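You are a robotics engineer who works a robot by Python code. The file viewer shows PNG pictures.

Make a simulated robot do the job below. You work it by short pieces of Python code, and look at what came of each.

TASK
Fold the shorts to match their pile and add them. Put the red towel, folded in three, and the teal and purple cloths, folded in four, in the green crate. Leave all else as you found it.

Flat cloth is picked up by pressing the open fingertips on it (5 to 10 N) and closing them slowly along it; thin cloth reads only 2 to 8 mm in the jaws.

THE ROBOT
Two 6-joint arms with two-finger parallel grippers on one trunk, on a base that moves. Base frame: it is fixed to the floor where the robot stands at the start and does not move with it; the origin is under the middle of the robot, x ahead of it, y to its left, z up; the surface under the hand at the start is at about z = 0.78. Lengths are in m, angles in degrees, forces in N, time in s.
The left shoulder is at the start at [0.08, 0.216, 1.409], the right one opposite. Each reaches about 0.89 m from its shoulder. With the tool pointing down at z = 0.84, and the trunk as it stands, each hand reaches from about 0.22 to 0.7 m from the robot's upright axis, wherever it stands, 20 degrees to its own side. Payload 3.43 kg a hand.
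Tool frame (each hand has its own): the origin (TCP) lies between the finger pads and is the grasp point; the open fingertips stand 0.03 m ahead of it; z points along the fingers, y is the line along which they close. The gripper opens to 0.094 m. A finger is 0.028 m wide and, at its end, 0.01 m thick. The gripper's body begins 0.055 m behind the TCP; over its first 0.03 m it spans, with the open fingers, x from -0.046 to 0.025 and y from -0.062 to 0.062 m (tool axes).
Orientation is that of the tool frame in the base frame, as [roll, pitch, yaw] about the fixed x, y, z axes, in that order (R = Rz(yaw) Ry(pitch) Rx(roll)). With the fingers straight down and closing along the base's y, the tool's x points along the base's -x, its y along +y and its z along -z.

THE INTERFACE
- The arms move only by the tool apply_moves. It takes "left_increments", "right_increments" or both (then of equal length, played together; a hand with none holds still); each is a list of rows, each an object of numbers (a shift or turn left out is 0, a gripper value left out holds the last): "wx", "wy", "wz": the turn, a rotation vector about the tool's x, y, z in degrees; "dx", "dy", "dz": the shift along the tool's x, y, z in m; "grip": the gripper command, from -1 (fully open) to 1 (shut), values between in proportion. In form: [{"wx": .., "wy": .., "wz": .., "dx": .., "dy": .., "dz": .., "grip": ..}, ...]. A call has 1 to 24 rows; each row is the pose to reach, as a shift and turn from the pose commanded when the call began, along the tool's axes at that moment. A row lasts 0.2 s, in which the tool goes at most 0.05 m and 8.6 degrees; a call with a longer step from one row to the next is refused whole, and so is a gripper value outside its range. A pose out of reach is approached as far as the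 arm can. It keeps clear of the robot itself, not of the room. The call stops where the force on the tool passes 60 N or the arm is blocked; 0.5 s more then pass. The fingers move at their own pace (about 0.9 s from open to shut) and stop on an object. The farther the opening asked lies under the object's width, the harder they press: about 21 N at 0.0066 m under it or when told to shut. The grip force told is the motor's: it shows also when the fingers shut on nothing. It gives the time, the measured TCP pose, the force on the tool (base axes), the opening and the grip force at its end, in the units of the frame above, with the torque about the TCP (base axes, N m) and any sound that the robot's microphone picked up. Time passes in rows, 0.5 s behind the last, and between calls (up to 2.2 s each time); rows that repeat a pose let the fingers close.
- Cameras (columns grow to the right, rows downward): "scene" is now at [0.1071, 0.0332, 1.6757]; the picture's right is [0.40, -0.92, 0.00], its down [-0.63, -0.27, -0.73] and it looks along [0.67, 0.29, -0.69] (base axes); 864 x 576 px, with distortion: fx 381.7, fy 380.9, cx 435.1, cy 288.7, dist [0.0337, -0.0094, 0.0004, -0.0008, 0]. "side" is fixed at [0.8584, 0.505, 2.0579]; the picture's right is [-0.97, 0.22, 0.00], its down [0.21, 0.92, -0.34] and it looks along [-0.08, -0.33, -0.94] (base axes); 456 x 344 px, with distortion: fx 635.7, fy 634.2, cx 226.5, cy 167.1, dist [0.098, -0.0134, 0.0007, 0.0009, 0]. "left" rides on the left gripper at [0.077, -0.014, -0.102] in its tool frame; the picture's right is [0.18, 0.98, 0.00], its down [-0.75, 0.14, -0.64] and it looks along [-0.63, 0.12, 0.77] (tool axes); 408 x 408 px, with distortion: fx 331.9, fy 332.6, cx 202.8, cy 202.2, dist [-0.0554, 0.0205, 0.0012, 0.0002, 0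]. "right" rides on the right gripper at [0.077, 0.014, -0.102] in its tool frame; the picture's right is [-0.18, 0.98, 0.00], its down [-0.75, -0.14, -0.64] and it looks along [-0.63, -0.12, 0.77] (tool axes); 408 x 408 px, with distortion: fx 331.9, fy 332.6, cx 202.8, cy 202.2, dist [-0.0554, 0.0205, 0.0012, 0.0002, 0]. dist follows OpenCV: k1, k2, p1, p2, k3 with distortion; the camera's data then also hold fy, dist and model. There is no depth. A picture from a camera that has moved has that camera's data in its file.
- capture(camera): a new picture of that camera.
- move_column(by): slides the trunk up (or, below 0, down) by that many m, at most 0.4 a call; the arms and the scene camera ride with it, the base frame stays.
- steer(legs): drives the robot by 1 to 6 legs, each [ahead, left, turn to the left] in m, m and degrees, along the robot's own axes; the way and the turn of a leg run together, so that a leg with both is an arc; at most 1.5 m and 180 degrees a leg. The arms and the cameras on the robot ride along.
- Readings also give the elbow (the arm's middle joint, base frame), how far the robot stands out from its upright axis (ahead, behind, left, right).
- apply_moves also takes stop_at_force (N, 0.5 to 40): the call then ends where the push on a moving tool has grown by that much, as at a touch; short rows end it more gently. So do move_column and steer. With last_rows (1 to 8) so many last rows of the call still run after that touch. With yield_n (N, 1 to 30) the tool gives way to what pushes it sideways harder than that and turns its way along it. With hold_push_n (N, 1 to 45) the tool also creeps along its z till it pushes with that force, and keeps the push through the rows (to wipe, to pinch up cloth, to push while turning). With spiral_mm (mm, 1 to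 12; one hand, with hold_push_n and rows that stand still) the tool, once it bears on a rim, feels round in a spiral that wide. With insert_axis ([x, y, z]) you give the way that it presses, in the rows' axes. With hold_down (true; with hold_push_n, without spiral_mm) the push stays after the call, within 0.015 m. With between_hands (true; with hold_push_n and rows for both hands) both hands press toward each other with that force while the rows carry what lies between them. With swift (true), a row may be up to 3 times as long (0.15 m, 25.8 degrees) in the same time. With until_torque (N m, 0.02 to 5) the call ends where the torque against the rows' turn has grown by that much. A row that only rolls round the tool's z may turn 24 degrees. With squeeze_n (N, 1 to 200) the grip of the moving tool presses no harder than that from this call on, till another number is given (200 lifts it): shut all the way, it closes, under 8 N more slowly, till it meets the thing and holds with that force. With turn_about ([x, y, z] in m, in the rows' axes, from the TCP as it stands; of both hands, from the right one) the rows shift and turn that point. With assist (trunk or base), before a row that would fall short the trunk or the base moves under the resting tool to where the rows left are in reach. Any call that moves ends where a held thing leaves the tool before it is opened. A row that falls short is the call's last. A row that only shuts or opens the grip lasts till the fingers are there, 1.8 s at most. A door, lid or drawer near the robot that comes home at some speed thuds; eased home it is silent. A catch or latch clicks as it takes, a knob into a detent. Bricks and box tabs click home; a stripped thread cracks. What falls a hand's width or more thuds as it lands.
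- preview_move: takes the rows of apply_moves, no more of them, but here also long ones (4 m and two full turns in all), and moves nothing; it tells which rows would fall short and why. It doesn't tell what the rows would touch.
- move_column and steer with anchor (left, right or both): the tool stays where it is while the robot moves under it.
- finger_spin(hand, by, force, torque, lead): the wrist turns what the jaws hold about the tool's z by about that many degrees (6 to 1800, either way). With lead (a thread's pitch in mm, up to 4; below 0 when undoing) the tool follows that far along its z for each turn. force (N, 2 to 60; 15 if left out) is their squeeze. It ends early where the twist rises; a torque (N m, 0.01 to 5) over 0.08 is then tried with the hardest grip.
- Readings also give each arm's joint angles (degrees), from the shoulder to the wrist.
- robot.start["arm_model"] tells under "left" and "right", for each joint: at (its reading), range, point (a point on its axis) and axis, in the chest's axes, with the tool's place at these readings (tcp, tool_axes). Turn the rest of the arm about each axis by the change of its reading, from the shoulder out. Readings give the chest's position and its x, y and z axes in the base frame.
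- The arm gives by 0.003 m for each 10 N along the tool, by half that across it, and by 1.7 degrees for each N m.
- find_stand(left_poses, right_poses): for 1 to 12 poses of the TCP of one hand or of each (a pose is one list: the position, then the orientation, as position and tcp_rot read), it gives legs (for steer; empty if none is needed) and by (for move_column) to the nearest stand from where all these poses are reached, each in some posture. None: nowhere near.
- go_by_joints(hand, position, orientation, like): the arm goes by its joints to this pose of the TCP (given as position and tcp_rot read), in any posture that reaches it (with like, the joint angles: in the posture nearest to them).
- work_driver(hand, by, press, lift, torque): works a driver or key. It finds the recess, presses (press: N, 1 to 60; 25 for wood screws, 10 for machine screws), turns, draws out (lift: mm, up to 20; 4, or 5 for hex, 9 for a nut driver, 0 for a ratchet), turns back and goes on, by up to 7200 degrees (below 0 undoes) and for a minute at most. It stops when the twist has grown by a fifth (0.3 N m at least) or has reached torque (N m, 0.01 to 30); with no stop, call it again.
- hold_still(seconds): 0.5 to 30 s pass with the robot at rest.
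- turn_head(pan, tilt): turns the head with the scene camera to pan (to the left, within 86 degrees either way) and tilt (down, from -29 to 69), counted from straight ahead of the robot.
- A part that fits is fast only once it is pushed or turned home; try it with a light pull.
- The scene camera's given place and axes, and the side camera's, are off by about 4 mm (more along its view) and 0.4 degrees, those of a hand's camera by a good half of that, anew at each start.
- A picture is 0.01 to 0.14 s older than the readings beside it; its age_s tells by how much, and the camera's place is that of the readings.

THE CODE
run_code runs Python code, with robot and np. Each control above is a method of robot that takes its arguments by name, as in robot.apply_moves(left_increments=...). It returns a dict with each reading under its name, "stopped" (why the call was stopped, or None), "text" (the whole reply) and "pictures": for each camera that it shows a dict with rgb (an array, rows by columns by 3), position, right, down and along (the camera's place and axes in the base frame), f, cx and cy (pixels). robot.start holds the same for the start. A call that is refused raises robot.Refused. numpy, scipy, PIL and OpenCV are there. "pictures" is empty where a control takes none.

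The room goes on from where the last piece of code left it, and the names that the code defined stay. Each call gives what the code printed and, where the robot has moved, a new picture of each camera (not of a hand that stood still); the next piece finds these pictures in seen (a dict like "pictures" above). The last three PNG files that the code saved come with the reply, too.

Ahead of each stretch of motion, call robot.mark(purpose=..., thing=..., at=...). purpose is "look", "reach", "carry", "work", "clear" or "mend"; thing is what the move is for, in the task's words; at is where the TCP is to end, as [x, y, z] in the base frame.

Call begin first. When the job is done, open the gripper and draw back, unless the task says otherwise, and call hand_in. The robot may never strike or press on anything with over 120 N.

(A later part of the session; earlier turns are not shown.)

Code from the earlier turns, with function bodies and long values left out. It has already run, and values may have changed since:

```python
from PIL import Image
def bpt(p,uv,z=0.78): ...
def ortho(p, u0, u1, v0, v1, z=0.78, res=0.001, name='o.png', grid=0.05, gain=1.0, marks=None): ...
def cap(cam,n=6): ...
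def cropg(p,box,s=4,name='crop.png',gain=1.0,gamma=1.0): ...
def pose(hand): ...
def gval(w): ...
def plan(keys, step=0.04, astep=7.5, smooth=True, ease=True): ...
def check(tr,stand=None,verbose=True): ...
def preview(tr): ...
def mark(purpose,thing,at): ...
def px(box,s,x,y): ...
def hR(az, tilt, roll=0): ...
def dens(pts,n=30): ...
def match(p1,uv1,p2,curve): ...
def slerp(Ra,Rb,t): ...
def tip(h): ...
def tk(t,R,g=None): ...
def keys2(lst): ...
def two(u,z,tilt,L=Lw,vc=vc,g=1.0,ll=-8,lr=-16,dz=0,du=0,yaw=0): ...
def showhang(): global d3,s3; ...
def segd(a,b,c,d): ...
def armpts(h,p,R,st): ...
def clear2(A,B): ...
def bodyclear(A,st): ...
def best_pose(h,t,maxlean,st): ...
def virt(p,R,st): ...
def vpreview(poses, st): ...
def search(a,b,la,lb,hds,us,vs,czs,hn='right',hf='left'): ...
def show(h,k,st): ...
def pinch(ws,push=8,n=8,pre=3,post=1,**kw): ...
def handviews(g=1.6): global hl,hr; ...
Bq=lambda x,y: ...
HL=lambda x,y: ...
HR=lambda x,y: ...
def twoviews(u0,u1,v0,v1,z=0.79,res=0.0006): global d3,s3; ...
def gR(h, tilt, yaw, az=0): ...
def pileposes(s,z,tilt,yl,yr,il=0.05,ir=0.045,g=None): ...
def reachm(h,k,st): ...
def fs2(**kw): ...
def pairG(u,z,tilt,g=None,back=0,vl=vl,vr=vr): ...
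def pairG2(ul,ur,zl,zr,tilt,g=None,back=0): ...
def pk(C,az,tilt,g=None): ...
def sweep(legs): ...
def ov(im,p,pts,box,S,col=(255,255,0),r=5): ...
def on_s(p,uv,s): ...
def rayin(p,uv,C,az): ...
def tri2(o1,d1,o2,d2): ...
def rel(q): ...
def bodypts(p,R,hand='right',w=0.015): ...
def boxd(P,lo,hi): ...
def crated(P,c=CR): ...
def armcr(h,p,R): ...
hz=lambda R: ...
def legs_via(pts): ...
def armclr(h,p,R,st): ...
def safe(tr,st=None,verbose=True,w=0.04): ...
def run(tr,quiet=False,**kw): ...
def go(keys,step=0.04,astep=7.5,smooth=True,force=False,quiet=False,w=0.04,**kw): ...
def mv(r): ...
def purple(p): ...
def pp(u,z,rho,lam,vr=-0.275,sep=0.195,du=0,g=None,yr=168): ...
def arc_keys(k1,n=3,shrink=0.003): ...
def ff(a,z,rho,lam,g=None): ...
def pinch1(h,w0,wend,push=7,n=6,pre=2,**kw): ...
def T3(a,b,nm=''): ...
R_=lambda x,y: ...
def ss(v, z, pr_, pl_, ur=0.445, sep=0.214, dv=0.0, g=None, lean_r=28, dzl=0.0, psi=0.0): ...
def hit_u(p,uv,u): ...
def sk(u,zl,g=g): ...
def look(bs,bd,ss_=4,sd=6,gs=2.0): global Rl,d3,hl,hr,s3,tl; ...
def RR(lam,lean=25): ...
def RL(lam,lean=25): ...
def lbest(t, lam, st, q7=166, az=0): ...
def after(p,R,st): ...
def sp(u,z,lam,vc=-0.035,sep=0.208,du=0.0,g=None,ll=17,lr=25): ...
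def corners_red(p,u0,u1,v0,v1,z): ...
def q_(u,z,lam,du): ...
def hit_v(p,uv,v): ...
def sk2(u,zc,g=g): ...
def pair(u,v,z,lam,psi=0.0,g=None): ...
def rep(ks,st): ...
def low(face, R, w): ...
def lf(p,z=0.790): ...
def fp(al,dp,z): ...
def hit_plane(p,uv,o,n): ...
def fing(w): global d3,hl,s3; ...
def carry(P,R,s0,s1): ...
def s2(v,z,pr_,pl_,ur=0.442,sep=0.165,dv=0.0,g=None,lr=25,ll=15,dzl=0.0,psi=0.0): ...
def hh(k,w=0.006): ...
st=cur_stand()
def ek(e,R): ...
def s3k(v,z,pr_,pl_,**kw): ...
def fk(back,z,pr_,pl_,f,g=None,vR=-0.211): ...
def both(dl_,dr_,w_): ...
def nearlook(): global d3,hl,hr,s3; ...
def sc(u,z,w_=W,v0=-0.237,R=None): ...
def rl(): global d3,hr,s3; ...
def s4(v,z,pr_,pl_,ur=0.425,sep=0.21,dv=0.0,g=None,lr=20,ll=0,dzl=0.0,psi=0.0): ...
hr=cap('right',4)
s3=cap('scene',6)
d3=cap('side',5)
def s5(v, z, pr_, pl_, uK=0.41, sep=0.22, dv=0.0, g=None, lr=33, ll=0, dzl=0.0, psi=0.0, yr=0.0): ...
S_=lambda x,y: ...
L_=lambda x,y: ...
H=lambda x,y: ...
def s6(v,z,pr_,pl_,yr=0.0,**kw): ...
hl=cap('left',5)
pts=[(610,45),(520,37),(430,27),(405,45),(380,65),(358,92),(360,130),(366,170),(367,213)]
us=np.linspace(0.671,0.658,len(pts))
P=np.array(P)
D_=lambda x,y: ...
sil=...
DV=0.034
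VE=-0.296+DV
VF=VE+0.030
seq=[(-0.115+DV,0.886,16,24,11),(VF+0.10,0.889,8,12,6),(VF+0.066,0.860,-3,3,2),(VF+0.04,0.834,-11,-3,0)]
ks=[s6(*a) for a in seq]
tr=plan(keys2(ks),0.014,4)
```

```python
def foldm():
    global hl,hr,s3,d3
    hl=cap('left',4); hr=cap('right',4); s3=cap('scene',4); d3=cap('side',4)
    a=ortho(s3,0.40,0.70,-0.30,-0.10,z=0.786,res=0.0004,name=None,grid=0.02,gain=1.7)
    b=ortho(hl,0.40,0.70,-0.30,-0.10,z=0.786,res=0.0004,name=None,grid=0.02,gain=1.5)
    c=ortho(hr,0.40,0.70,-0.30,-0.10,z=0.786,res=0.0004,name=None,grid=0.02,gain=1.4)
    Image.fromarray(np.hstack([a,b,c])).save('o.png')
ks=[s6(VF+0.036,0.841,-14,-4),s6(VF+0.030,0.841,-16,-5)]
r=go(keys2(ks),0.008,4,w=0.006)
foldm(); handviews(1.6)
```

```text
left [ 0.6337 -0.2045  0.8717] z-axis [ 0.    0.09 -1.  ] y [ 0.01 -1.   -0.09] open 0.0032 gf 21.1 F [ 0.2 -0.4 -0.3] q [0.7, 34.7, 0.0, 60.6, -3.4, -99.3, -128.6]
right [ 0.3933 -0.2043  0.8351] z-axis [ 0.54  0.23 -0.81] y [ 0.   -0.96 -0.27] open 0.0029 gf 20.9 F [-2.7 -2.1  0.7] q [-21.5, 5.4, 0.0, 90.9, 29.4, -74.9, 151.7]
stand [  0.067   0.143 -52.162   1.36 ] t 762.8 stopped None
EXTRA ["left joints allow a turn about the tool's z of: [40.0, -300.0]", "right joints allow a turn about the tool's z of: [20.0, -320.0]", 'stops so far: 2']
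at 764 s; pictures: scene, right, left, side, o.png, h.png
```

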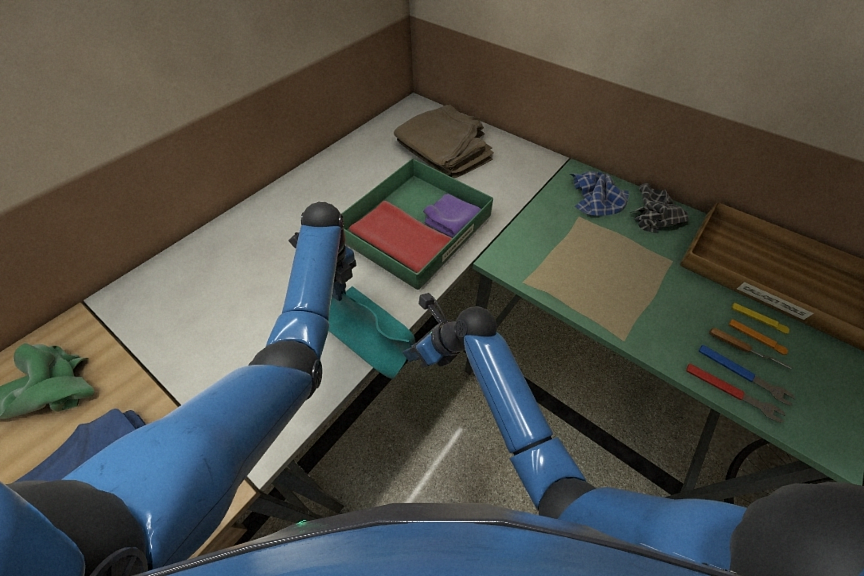

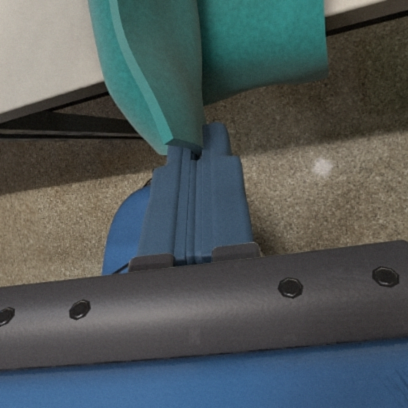

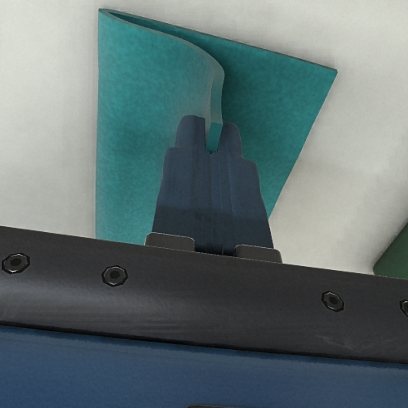

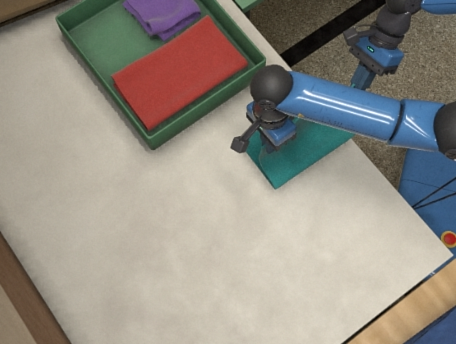

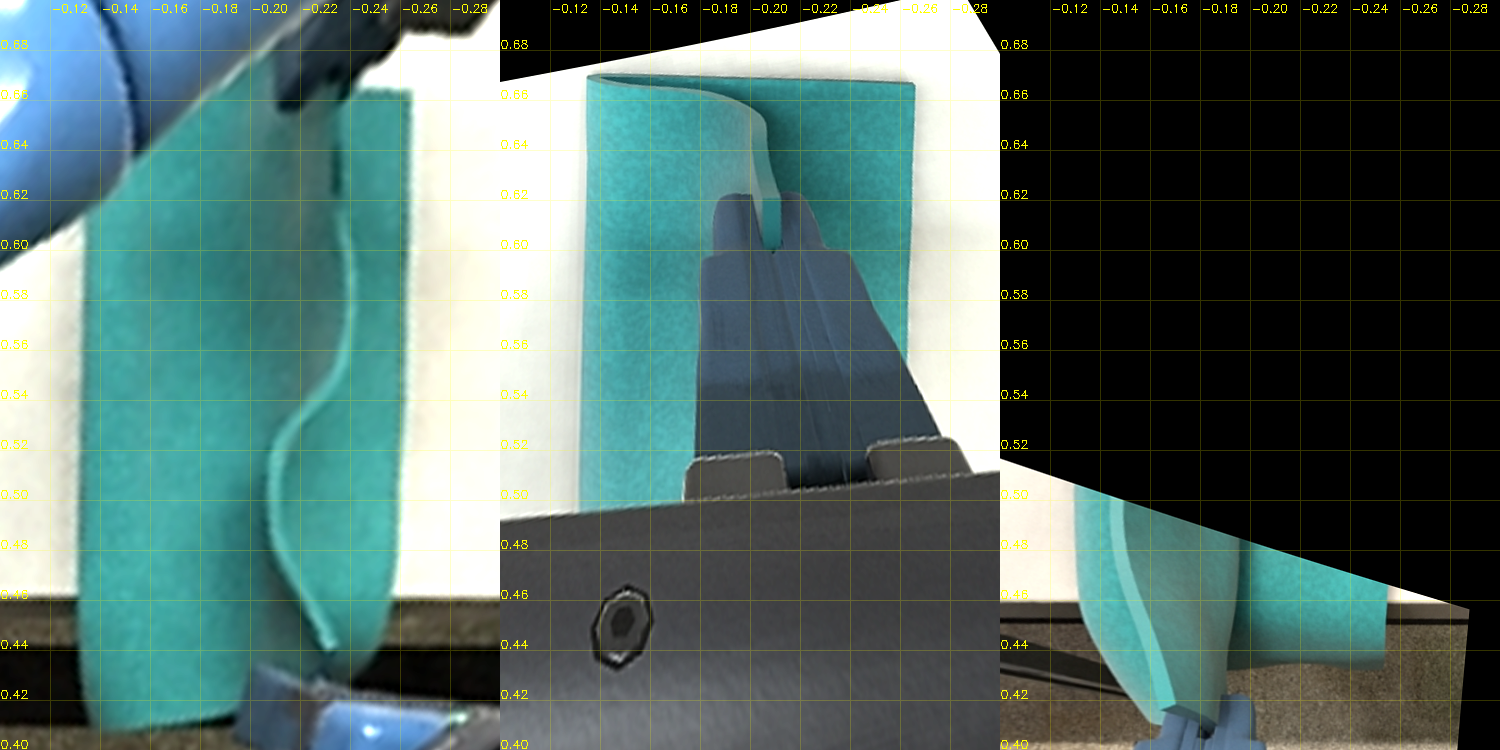

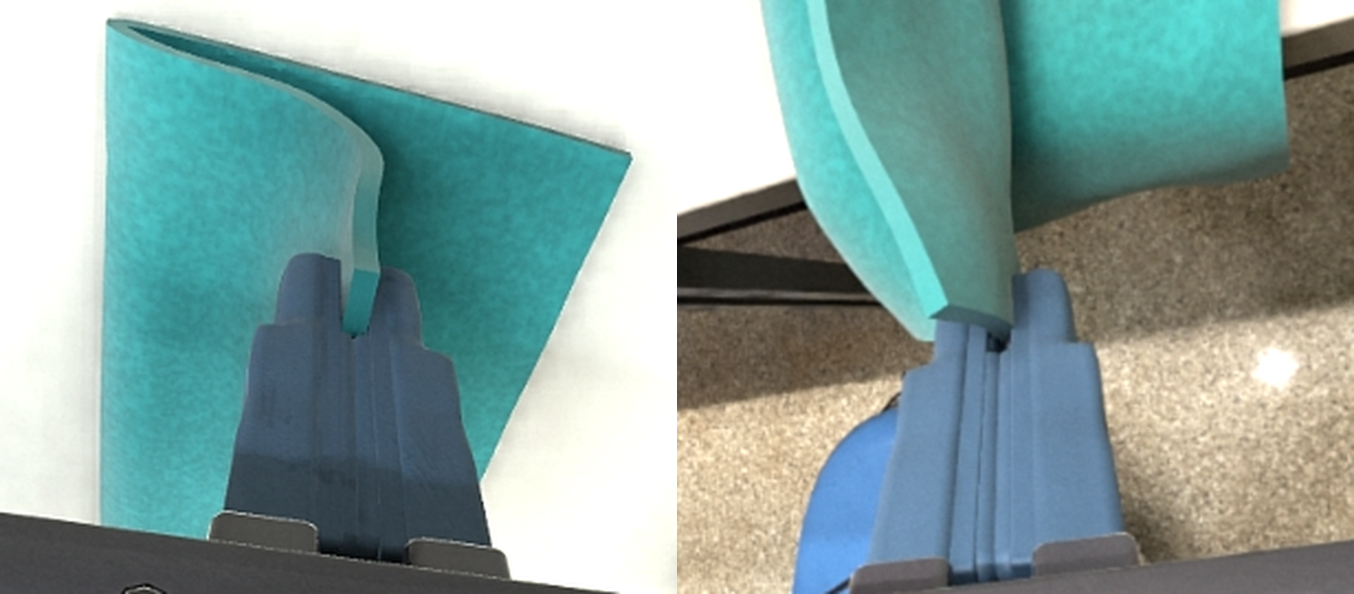

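```python
ks=[s6(VF+0.016,0.818,-24,-6,sep=0.227,dv=-0.001,ll=-2),s6(VF+0.002,0.796,-30,-7,sep=0.228,dv=-0.002,ll=-3)]
rep(ks,st)
tr=plan(keys2(ks),0.012,4); check(tr); safe(tr,w=0.006)
r=go(keys2(ks),0.012,4,w=0.006)
foldm(); handviews(1.6); cropg(s3,(310,270,450,390),7,'a.png',1.8)
```

```text
[ 0.04 22.79  0.39] [ 0.12 25.08  0.25] aa 0.244 [  -1.   38.    0.   51.   -5.  -92. -127.] [-17.   9.   0.  81.  38. -75. 147.] 0.24
[1.000e-02 3.117e+01 4.100e-01] [ 0.08 30.07  0.27] aa 0.244 [  -2.   43.    0.   37.   -7.  -84. -125.] [-14.  13.   0.  70.  44. -75. 142.] 0.21
left rows 5 min margin 17.5 at 0 q [   0.   35.    0.   58.   -4.  -97. -128.] max dq 7 elbow zmin 1.09
right rows 5 min margin 21.6 at 0 q [-20.   6.   0.  88.  32. -75. 150.] max dq 6 elbow zmin 1.00
left arm-crate 0.209 arm-table 0.249 body-crate 0.062 finger-crate 0.095 body-table 0.090 umax 0.730
right arm-crate 0.257 arm-table 0.240 body-crate 0.101 finger-crate 0.156 body-table 8.220 umax 0.430
arm-arm 0.243 hand-hand 0.154
left [ 0.6342 -0.2364  0.8251] z-axis [ 0.05  0.12 -0.99] y [-0.   -0.99 -0.12] open 0.0032 gf 21.5 F [-1.2 -0.3 -1. ] q [-2.3, 42.9, 0.0, 37.1, -6.2, -83.9, -125.1]
right [ 0.3935 -0.2303  0.7889] z-axis [ 0.54  0.42 -0.73] y [-0.   -0.87 -0.5 ] open 0.0029 gf 20.6 F [ 0.1 -0.6 -0.1] q [-14.1, 12.8, 0.0, 69.9, 43.5, -74.9, 142.3]
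stand [  0.067   0.143 -52.167   1.36 ] t 765.2 stopped None
EXTRA ["left joints allow a turn about the tool's z of: [40.0, -290.0]", "right joints allow a turn about the tool's z of: [30.0, -310.0]", 'stops so far: 2']
at 765 s; pictures: scene, right, left, side, o.png, h.png, a.png
```

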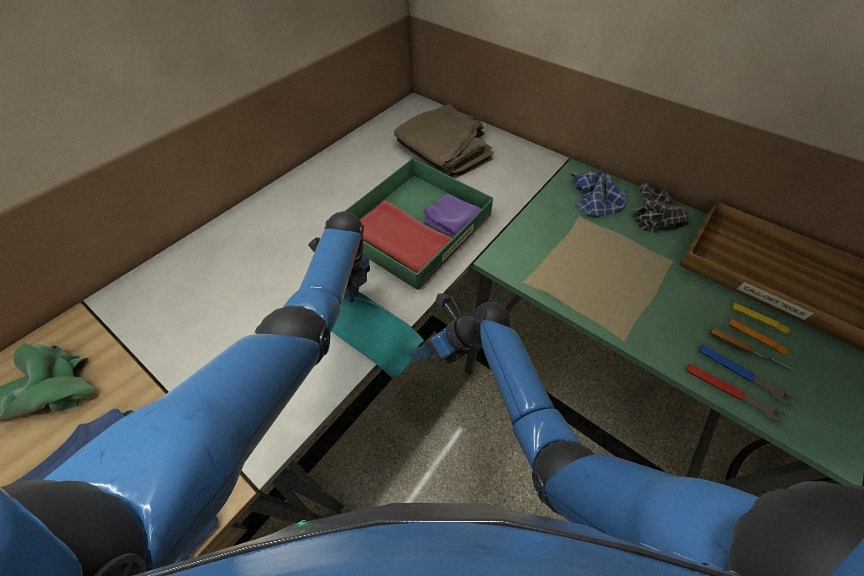

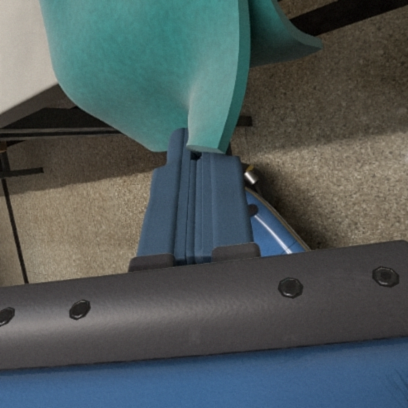

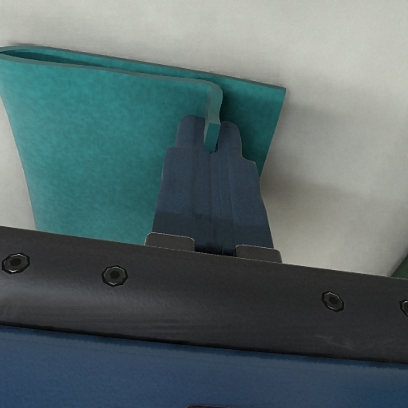

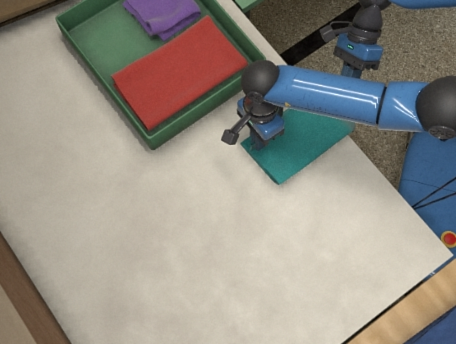

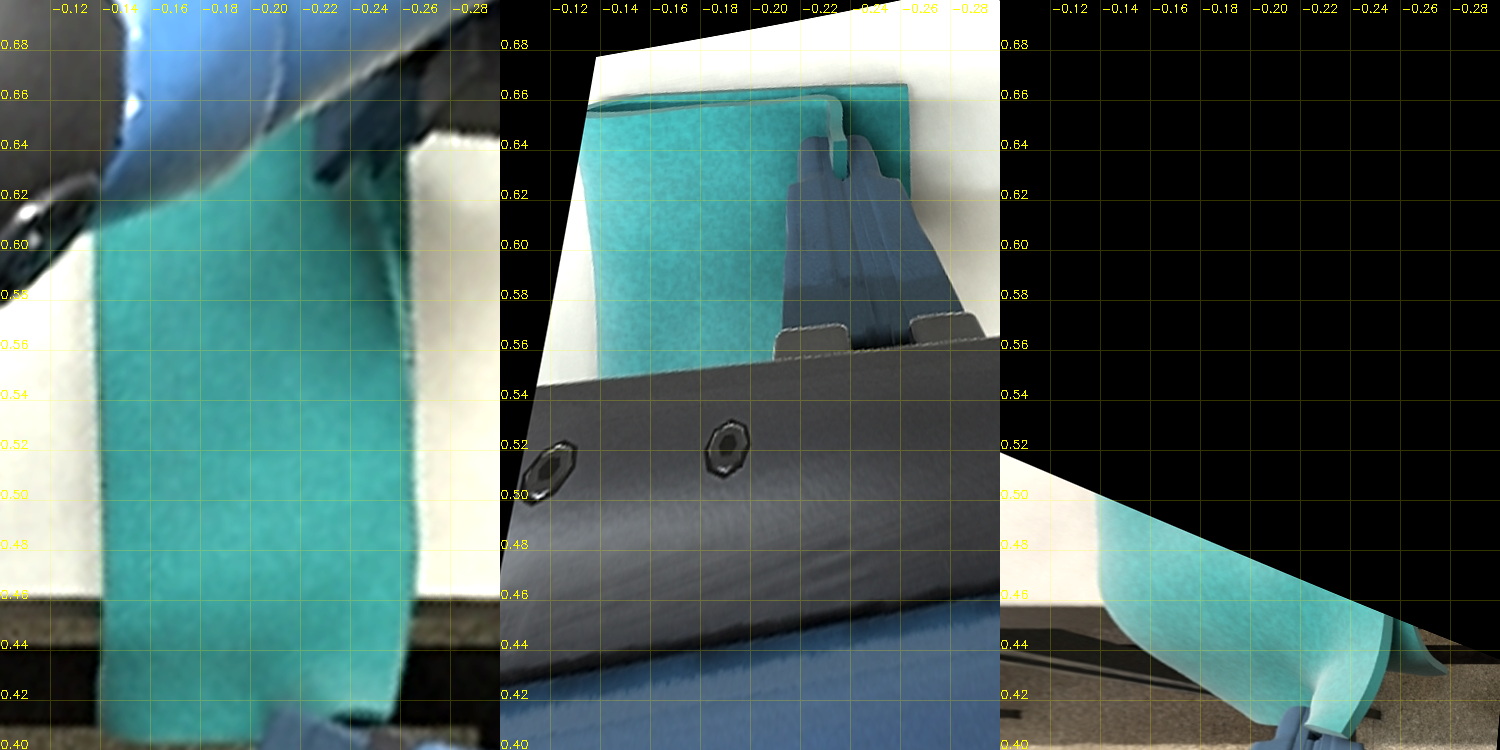

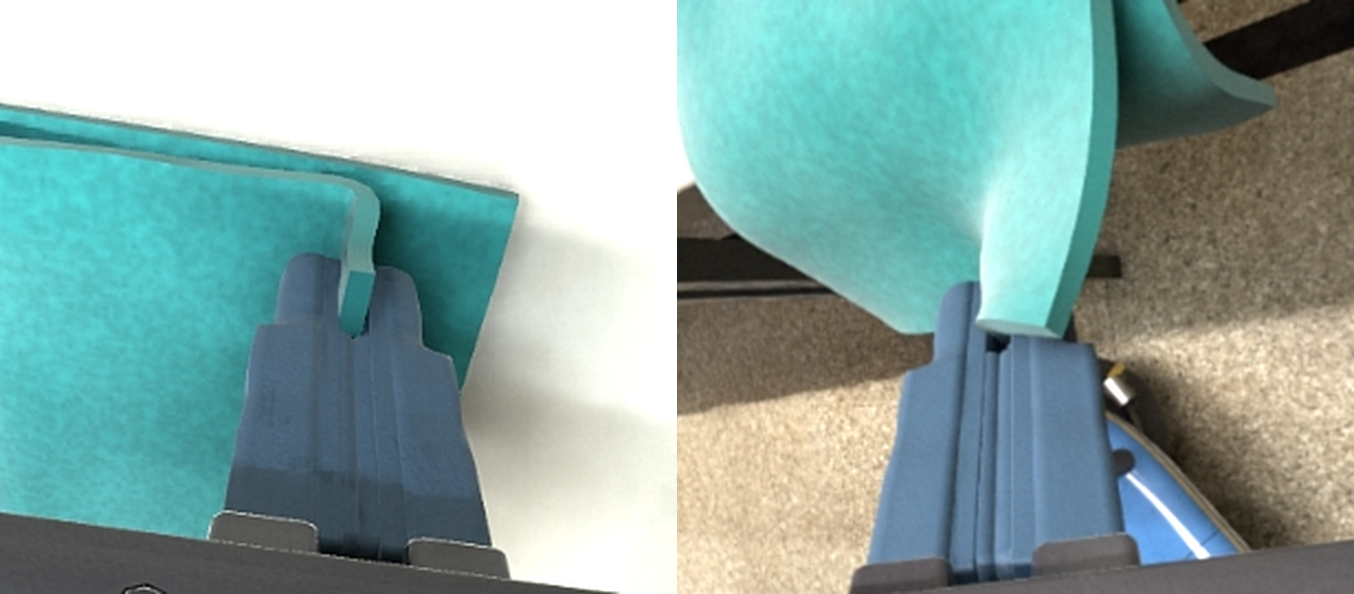

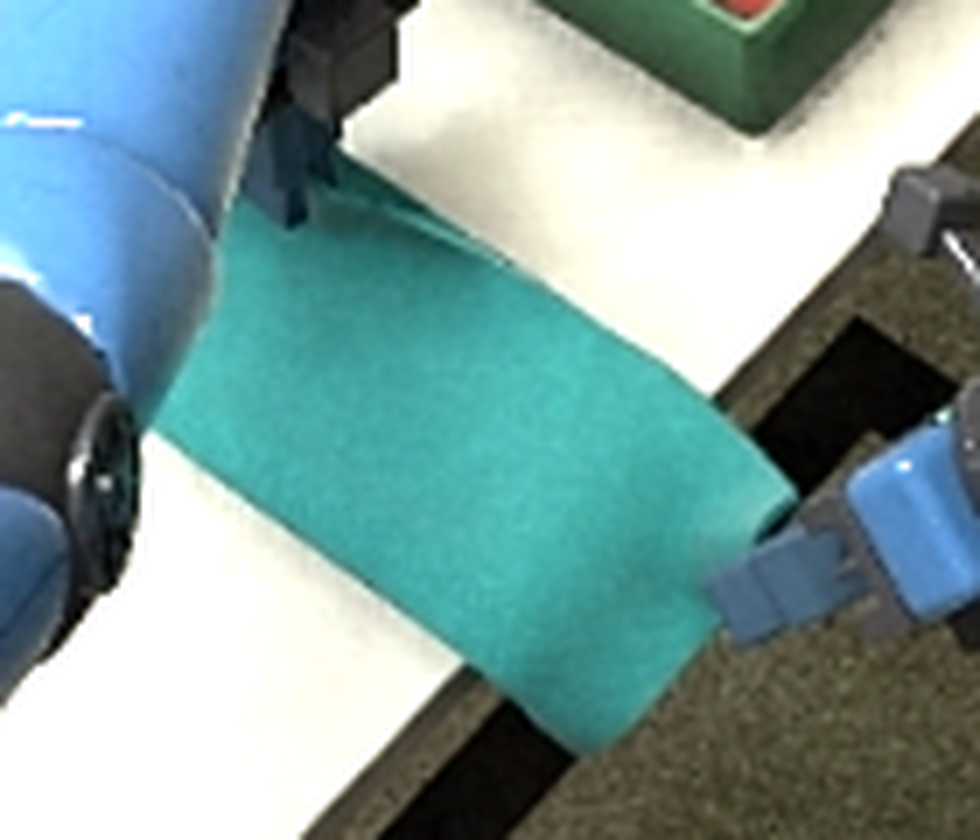

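```python
Rl=pose('left')[1]; Rr=pose('right')[1]; tl=tip('left'); trr=tip('right')
def both2(dl_,wl,dr_,wr): return ((*tk(tl+dl_,Rl)[:2],gval(wl)),(*tk(trr+dr_,Rr)[:2],gval(wr)))
rows=[both2([0,0,0.001],0.02,[0,0,0],0.02),both2([0,0,0.002],0.036,[0,0,0],0.03),both2([0,0,0.004],0.05,[-0.002,0,0],0.036),both2([0,-0.002,0.009],0.054,[-0.010,0,0],0.038),
      both2([0,-0.005,0.022],0.054,[-0.025,0,0.002],0.038),both2([-0.002,-0.004,0.045],0.054,[-0.045,0,0.005],0.04),both2([-0.004,0.004,0.07],0.054,[-0.058,0,0.008],0.045)]
tr=keys2(rows); check(tr); safe(tr,w=0.054)
mark('clear','teal cloth, folded once',rows[-1][1][0])
r=run(tr)
foldm(); handviews(1.6); cropg(s3,(310,270,450,390),7,'a.png',1.8)
```

```text
left rows 7 min margin 14.9 at 6 q [  -2.   39.    0.   58.   -6. -100. -127.] max dq 8 elbow zmin 1.10
right rows 7 min margin 29.7 at 0 q [-14.  13.   0.  70.  44. -75. 142.] max dq 4 elbow zmin 1.00
left arm-crate 0.210 arm-table 0.249 body-crate 0.062 finger-crate 0.071 body-table 0.091 umax 0.727
right arm-crate 0.257 arm-table 0.240 body-crate 0.101 finger-crate 0.143 body-table 8.220 umax 0.430
arm-arm 0.244 hand-hand 0.154
left [ 0.6304 -0.2331  0.8945] z-axis [ 0.05  0.12 -0.99] y [-0.   -0.99 -0.12] open 0.0538 gf 0.0 F [-0.4  0.5  0. ] q [-2.5, 38.8, 0.0, 57.3, -6.5, -100.2, -126.8]
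right [ 0.3353 -0.2308  0.7961] z-axis [ 0.54  0.42 -0.73] y [-0.01 -0.87 -0.5 ] open 0.0454 gf 0.1 F [ 1.9 -0.3 -0.1] q [-8.7, 4.9, 0.0, 81.6, 43.2, -81.2, 141.0]
stand [  0.068   0.142 -52.167   1.36 ] t 767.3 stopped None
EXTRA ["left joints allow a turn about the tool's z of: [40.0, -290.0]", "right joints allow a turn about the tool's z of: [30.0, -310.0]", 'stops so far: 2']
at 768 s; pictures: scene, right, left, side, o.png, h.png, a.png
```

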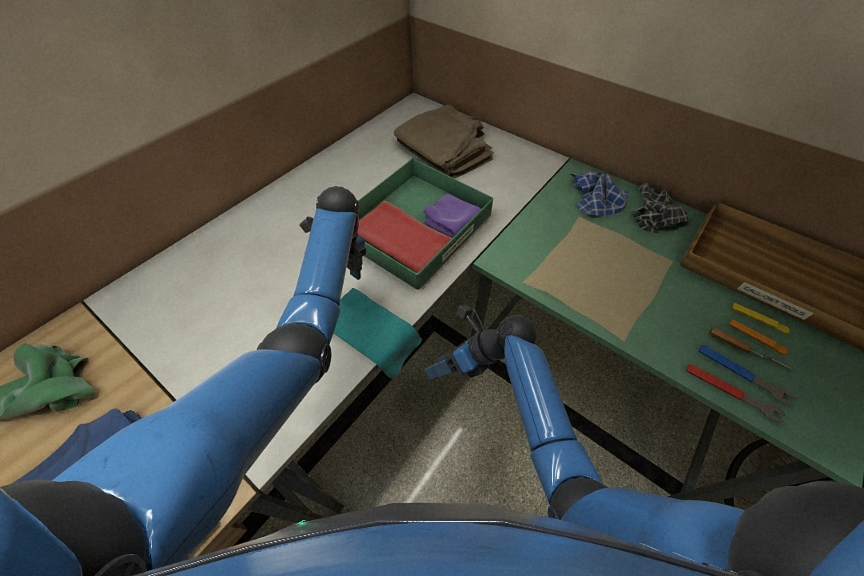

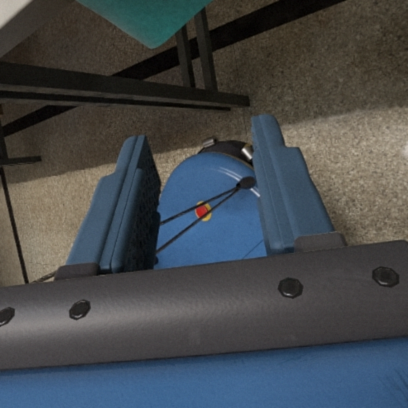

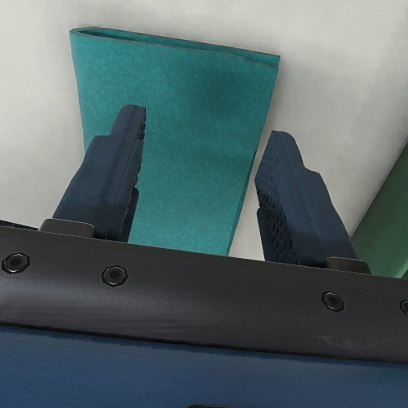

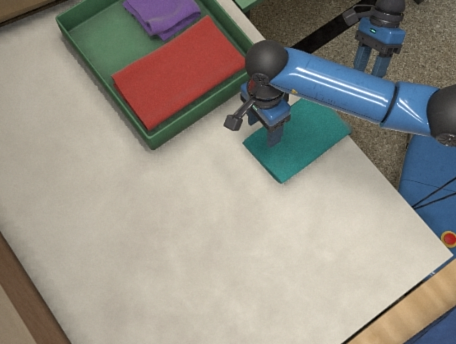

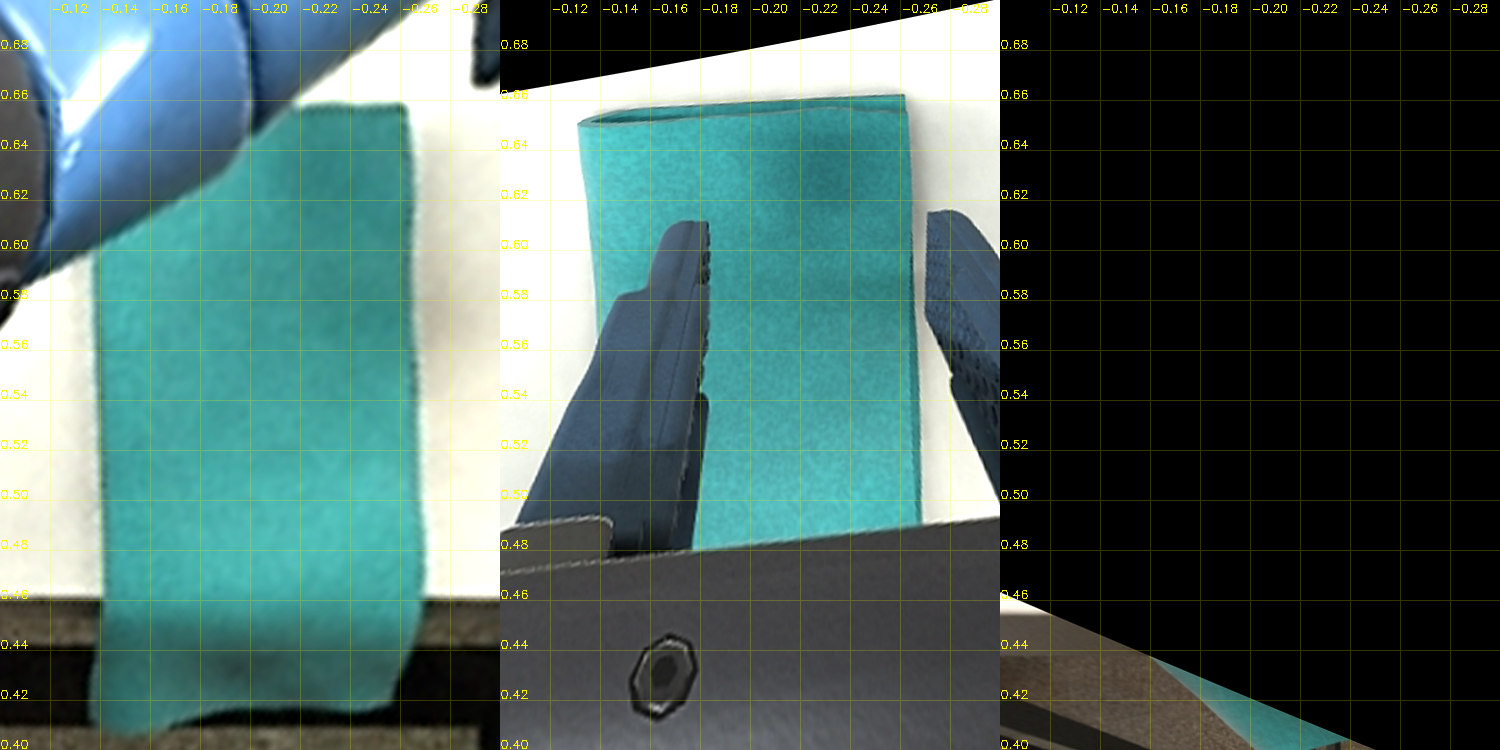

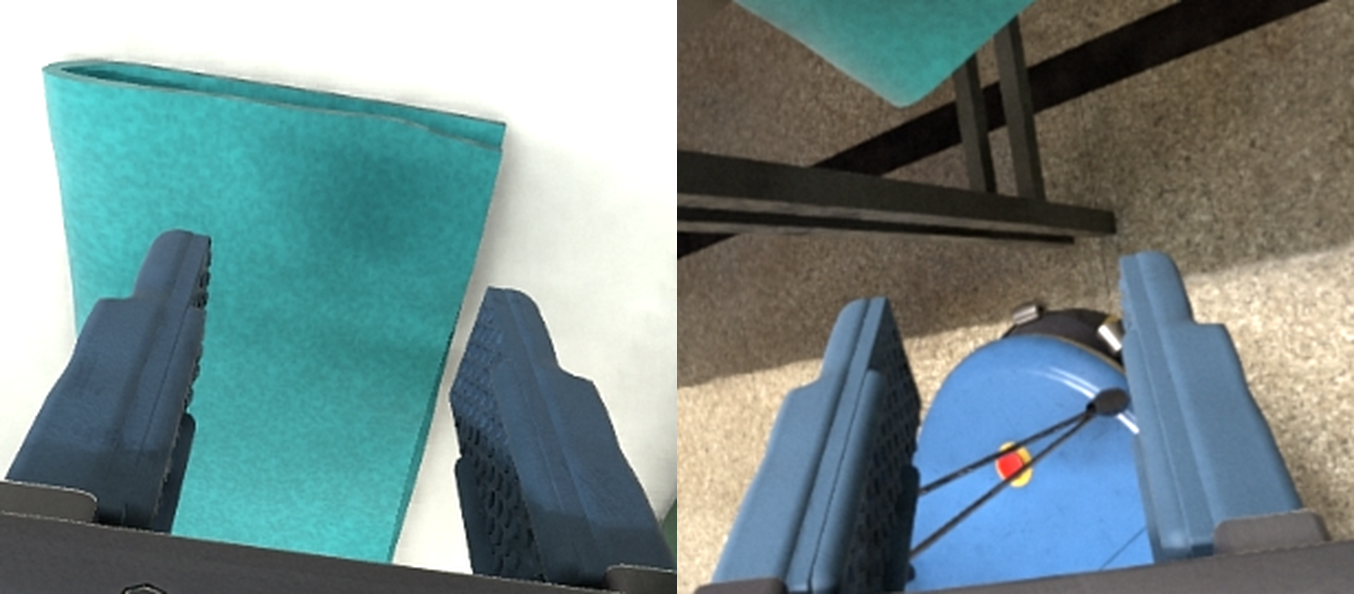

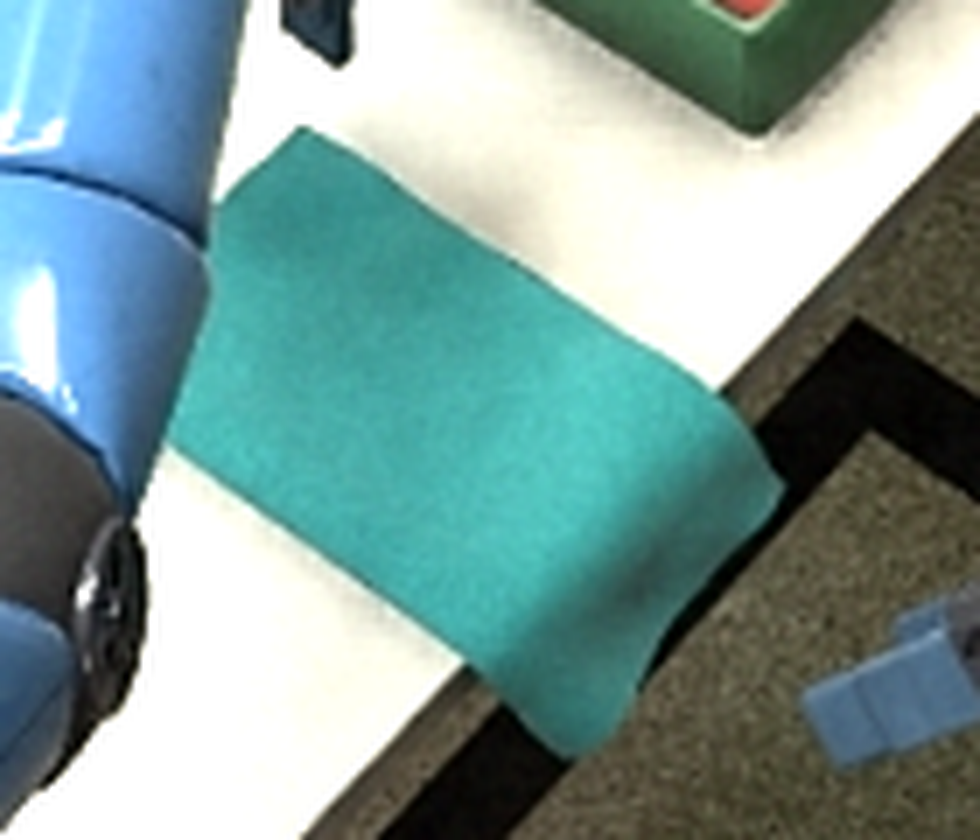

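```python
Rl=pose('left')[1]; Rp=hR(-15,38,0)
Rpark=hR(-40,36,-95)
kl=[tk((0.64,-0.13,0.925),slerp(Rl,Rpark,0.5)),tk((0.66,0.03,0.975),Rpark,gval(0.05))]
Rs=hR(0,88,-90); W=0.09
P1=low([0.375,-0.205,0.722],Rs,W); P0,R0_=pose('right')
kr=[((P0+P1)/2,slerp(R0_,Rs,0.5),gval(0.07)),(P1,Rs,gval(W))]
rep(list(zip(kl,kr)),st)
tr=plan({'left':kl,'right':kr},0.035,7.5); check(tr); safe(tr,w=0.09); print(preview(tr)['text'])
mark('reach','teal cloth: the overhanging short side',P1)
r=go({'left':kl,'right':kr},0.035,7.5,w=0.09)
twoviews(0.38,0.72,-0.32,-0.08,z=0.787,res=0.0005)
hr=cap('right',5); cropg(hr,(0,0,408,300),2.5,'h.png',1.8); bs=(350,305,440,390); cropg(s3,bs,10,'a.png',2.0)
```

```text
[ 0.21 10.69  0.32] [ 0.14 56.05  0.23] aa 0.352 [   8.   16.    0.  105.   -1. -104. -114.] [-16. -10.   0.  88.  50. -39.  82.] 0.38
[ 0.34 14.53  0.24] [ 0.05 37.93  0.23] aa 0.428 [  33.   -4.    0.  132.   12.  -94. -111.] [-14.  -3.   0.  56. 126. -49. -50.] 0.41
left rows 17 min margin 9.9 at 5 q [   4.   22.    0.   93.   -3. -105. -118.] max dq 7 elbow zmin 1.00
right rows 17 min margin 33.9 at 0 q [ -9.   3.   0.  83.  42. -79. 138.] max dq 21 elbow zmin 1.00
left arm-crate 0.281 arm-table 0.250 body-crate 0.119 finger-crate 0.083 body-table 0.165 umax 0.723
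right arm-crate 0.317 arm-table 0.293 body-crate 0.160 finger-crate 0.162 body-table 8.220 umax 0.390
arm-arm 0.312 hand-hand 0.216
every row is in reach
every row is in reach
left [0.6468 0.0416 0.9992] z-axis [ 0.45 -0.38 -0.81] y [ 0.56 -0.58  0.59] open 0.0499 gf 0.0 F [-0.2 -1.3  0.3] q [33.2, -4.0, 0.0, 132.5, 12.4, -94.1, -111.4]
right [ 0.3463 -0.2051  0.7687] z-axis [ 1.   -0.   -0.03] y [ 0.03 -0.01  1.  ] open 0.0904 gf 0.1 F [ 3.  -1.2 -3.3] q [-14.3, -3.2, 0.0, 56.1, 126.4, -49.6, -49.7]
stand [  0.067   0.142 -52.169   1.36 ] t 771.8 stopped None
EXTRA ["left joints allow a turn about the tool's z of: [60.0, -280.0]", "right joints allow a turn about the tool's z of: [220.0, -120.0]", 'stops so far: 2']
at 772 s; pictures: scene, right, left, side, o.png, h.png, a.png
```

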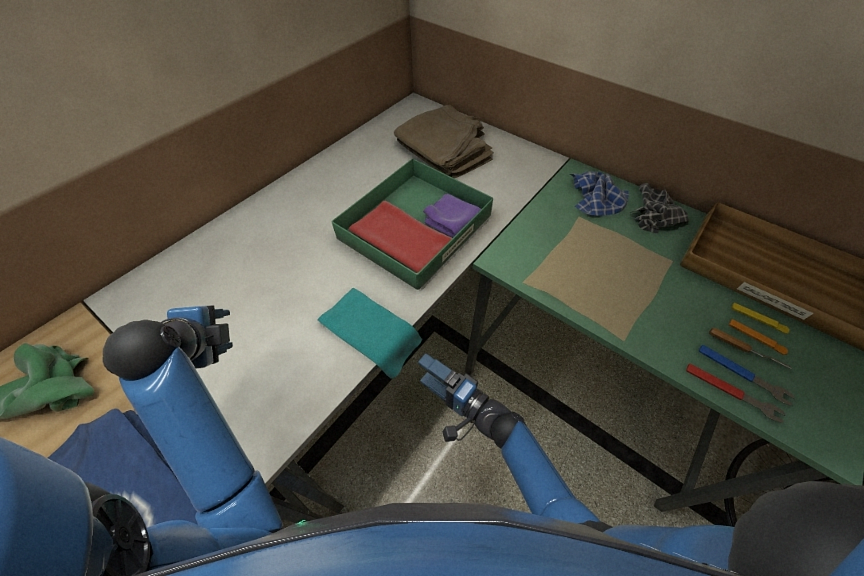

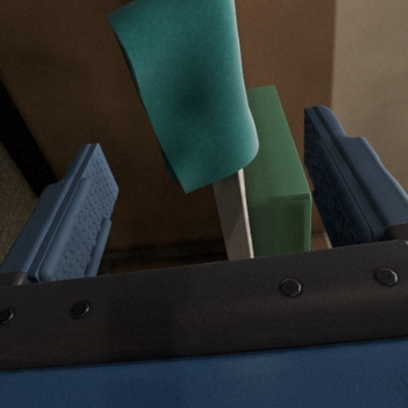

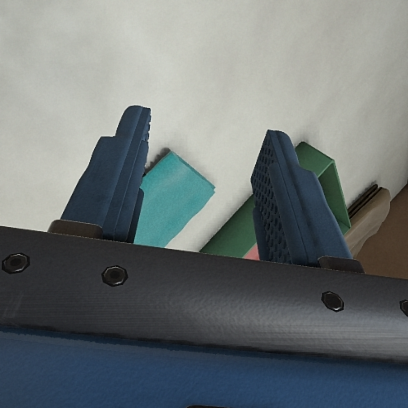

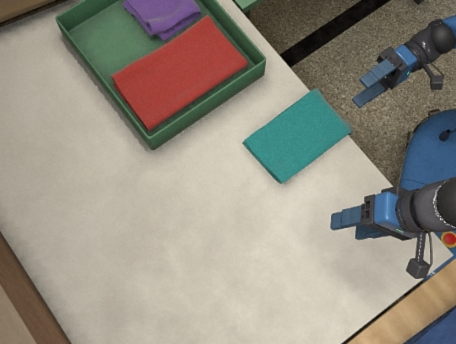

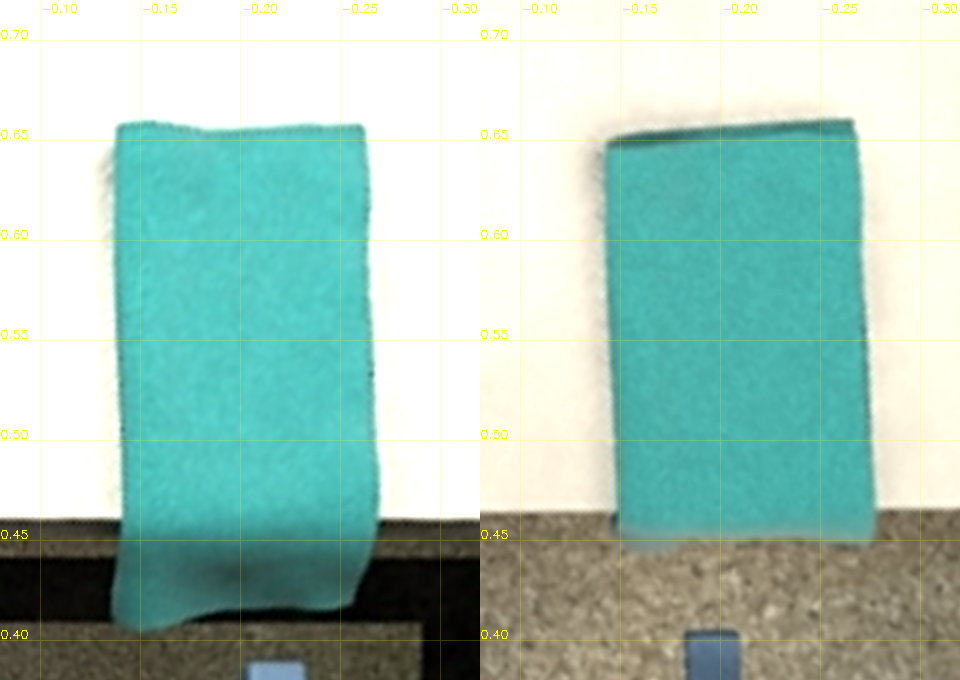

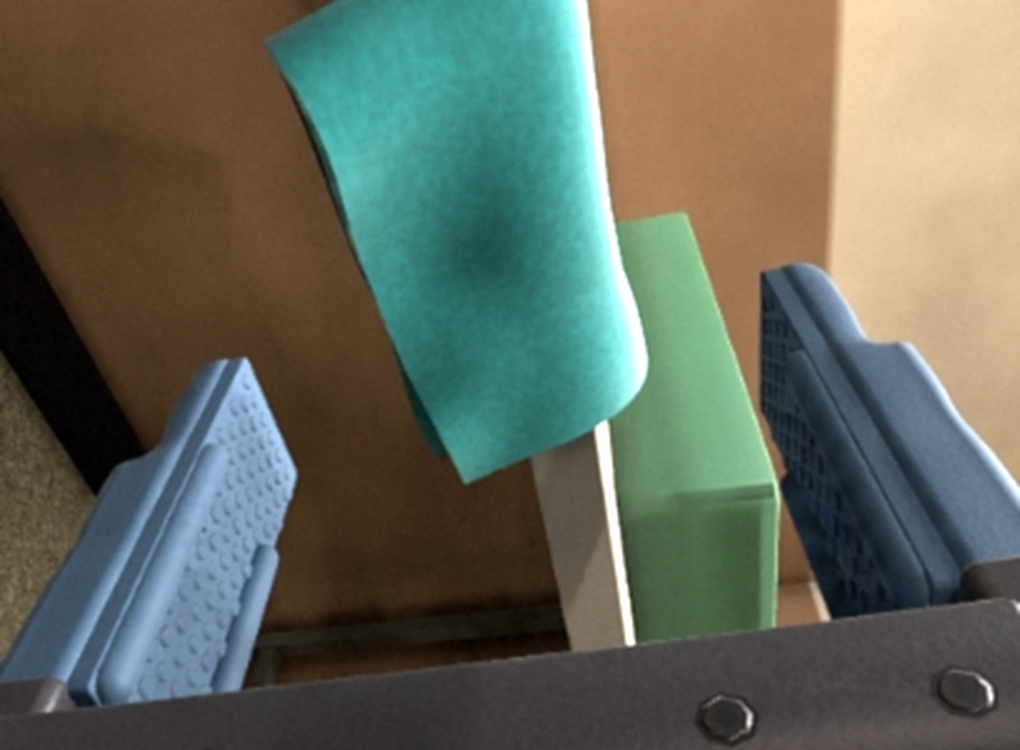

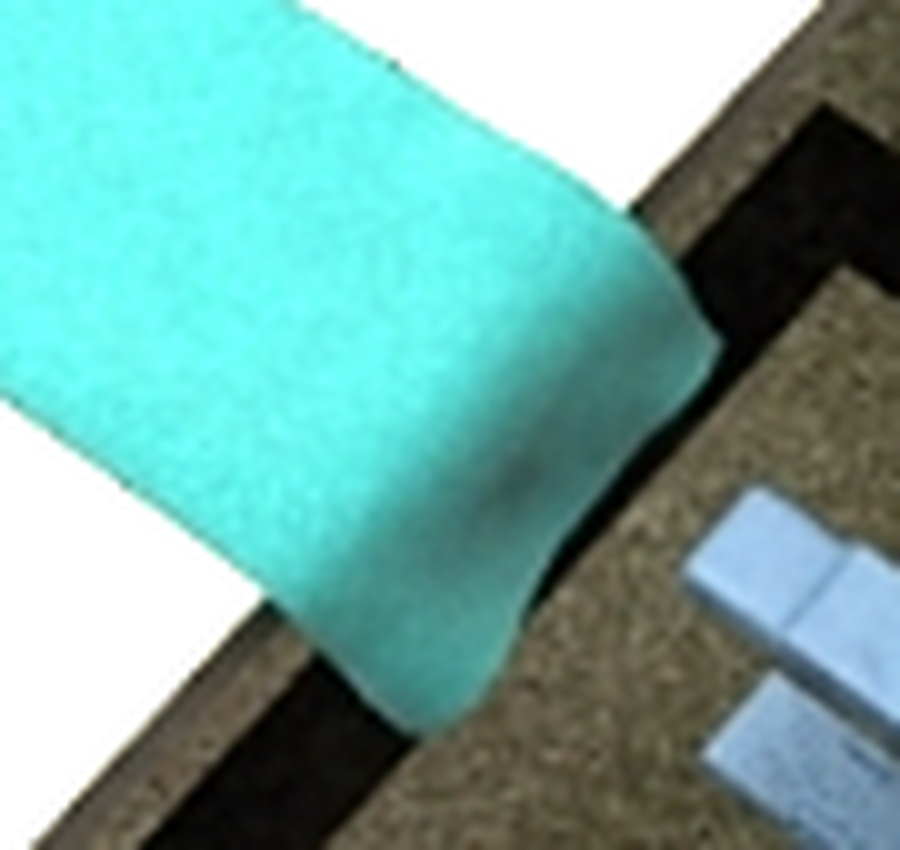

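```python
Rl=pose('left')[1]; tl=tip('left')
H=lambda x,y:(hr,px((0,0),2.5,x,y)); S_=lambda x,y:(s3,px(bs,10,x,y))
T3(H(465,482),S_(722,345),'top corner'); T3(H(268,42),S_(425,738),'fold corner')
ne=np.array([px(bs,10,*p) for p in dens([(722,345),(700,385),(620,470),(550,555),(510,650),(470,710),(425,738)],20)])
for p in [(420,400),(375,295),(345,215),(315,125)]: print(match(hr,px((0,0),2.5,*p),s3,ne))
print(hit_u(hr,px((0,0),2.5,440,455),0.445))
twoviews(0.48,0.88,-0.78,-0.32,z=0.795,res=0.0007)
```

```text
top corner [ 0.4346 -0.2733  0.7401] 0.0 in left tip frame [-0.3864 -0.0873  0.2032]
fold corner [ 0.4287 -0.1513  0.7275] 0.0007 in left tip frame [-0.3037 -0.1693  0.1642]
[([0.435, -0.244, 0.734], np.float64(0.0013))]
[([0.435, -0.212, 0.731], np.float64(0.0009))]
[([0.429, -0.189, 0.732], np.float64(0.0004))]
[([0.424, -0.167, 0.733], np.float64(0.0004))]
[ 0.445      -0.26984302  0.73236763]
at 772 s; pictures: o.png
```

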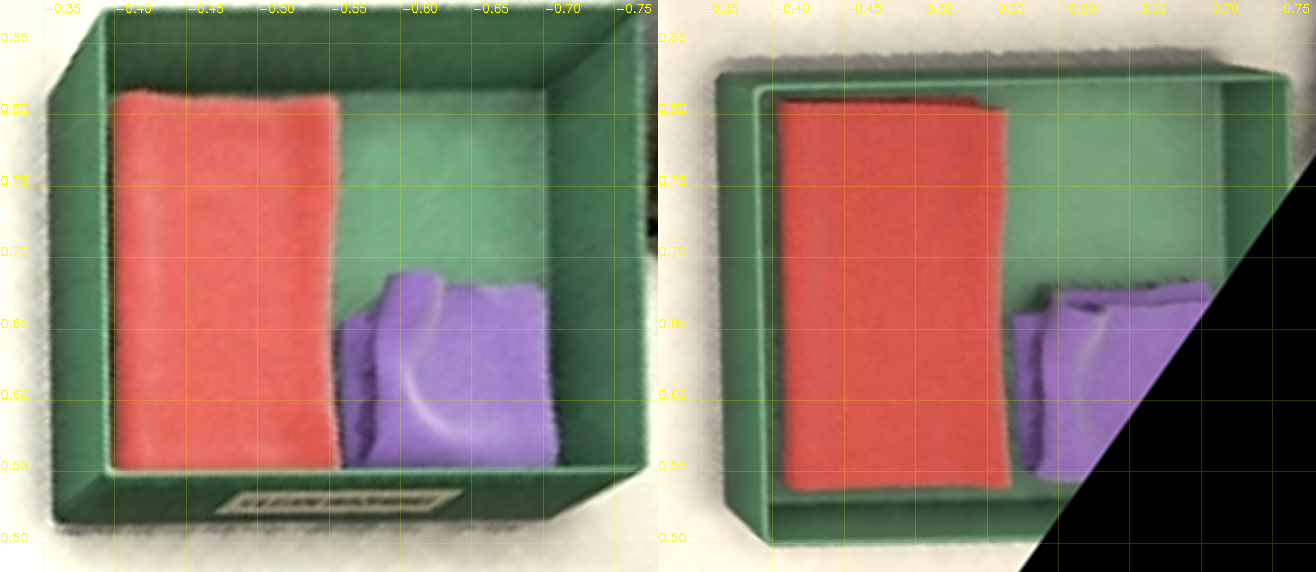

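```python
Rs=hR(0,88,-90); W=0.09
def sc(u,z,w_=W,v0=-0.207): return (low([u,v0,z],Rs,w_),Rs,gval(w_))
ks=[sc(0.43,0.720),sc(0.469,0.721),sc(0.468,0.730),sc(0.450,0.743),sc(0.438,0.764),sc(0.433,0.782)]
tr=plan({'right':ks},0.016,5); check(tr); print([round(reachm('right',k,st)[0],3) for k in ks]); print(preview(tr)['text'])
r=run(tr)
rl()
```

```text
right rows 12 min margin 24.1 at 5 q [-24.  12.   0.  35. 140. -48. -61.] max dq 9 elbow zmin 1.00
[np.float64(0.026), np.float64(0.011), np.float64(0.019), np.float64(0.038), np.float64(0.062), np.float64(0.08)]
every row is in reach
every row is in reach
left [0.6466 0.0417 0.9994] z-axis [ 0.45 -0.38 -0.81] y [ 0.56 -0.58  0.59] open 0.0499 gf 0.1 F [ 0.8 -0.5 -0.7] q [33.2, -4.0, 0.0, 132.6, 12.3, -94.2, -111.4]
right [ 0.4049 -0.2062  0.8278] z-axis [ 1.    0.   -0.04] y [ 0.04 -0.    1.  ] open 0.0904 gf 0.0 F [ 3.   0.4 -1.1] q [-21.0, -2.6, 0.0, 69.1, 120.7, -36.9, -37.8]
stand [  0.067   0.143 -52.167   1.36 ] t 774.7 stopped None
EXTRA ["right joints allow a turn about the tool's z of: [210.0, -130.0]", 'stops so far: 2']
at 775 s; pictures: scene, right, side, h.png, a.png, b.png
```

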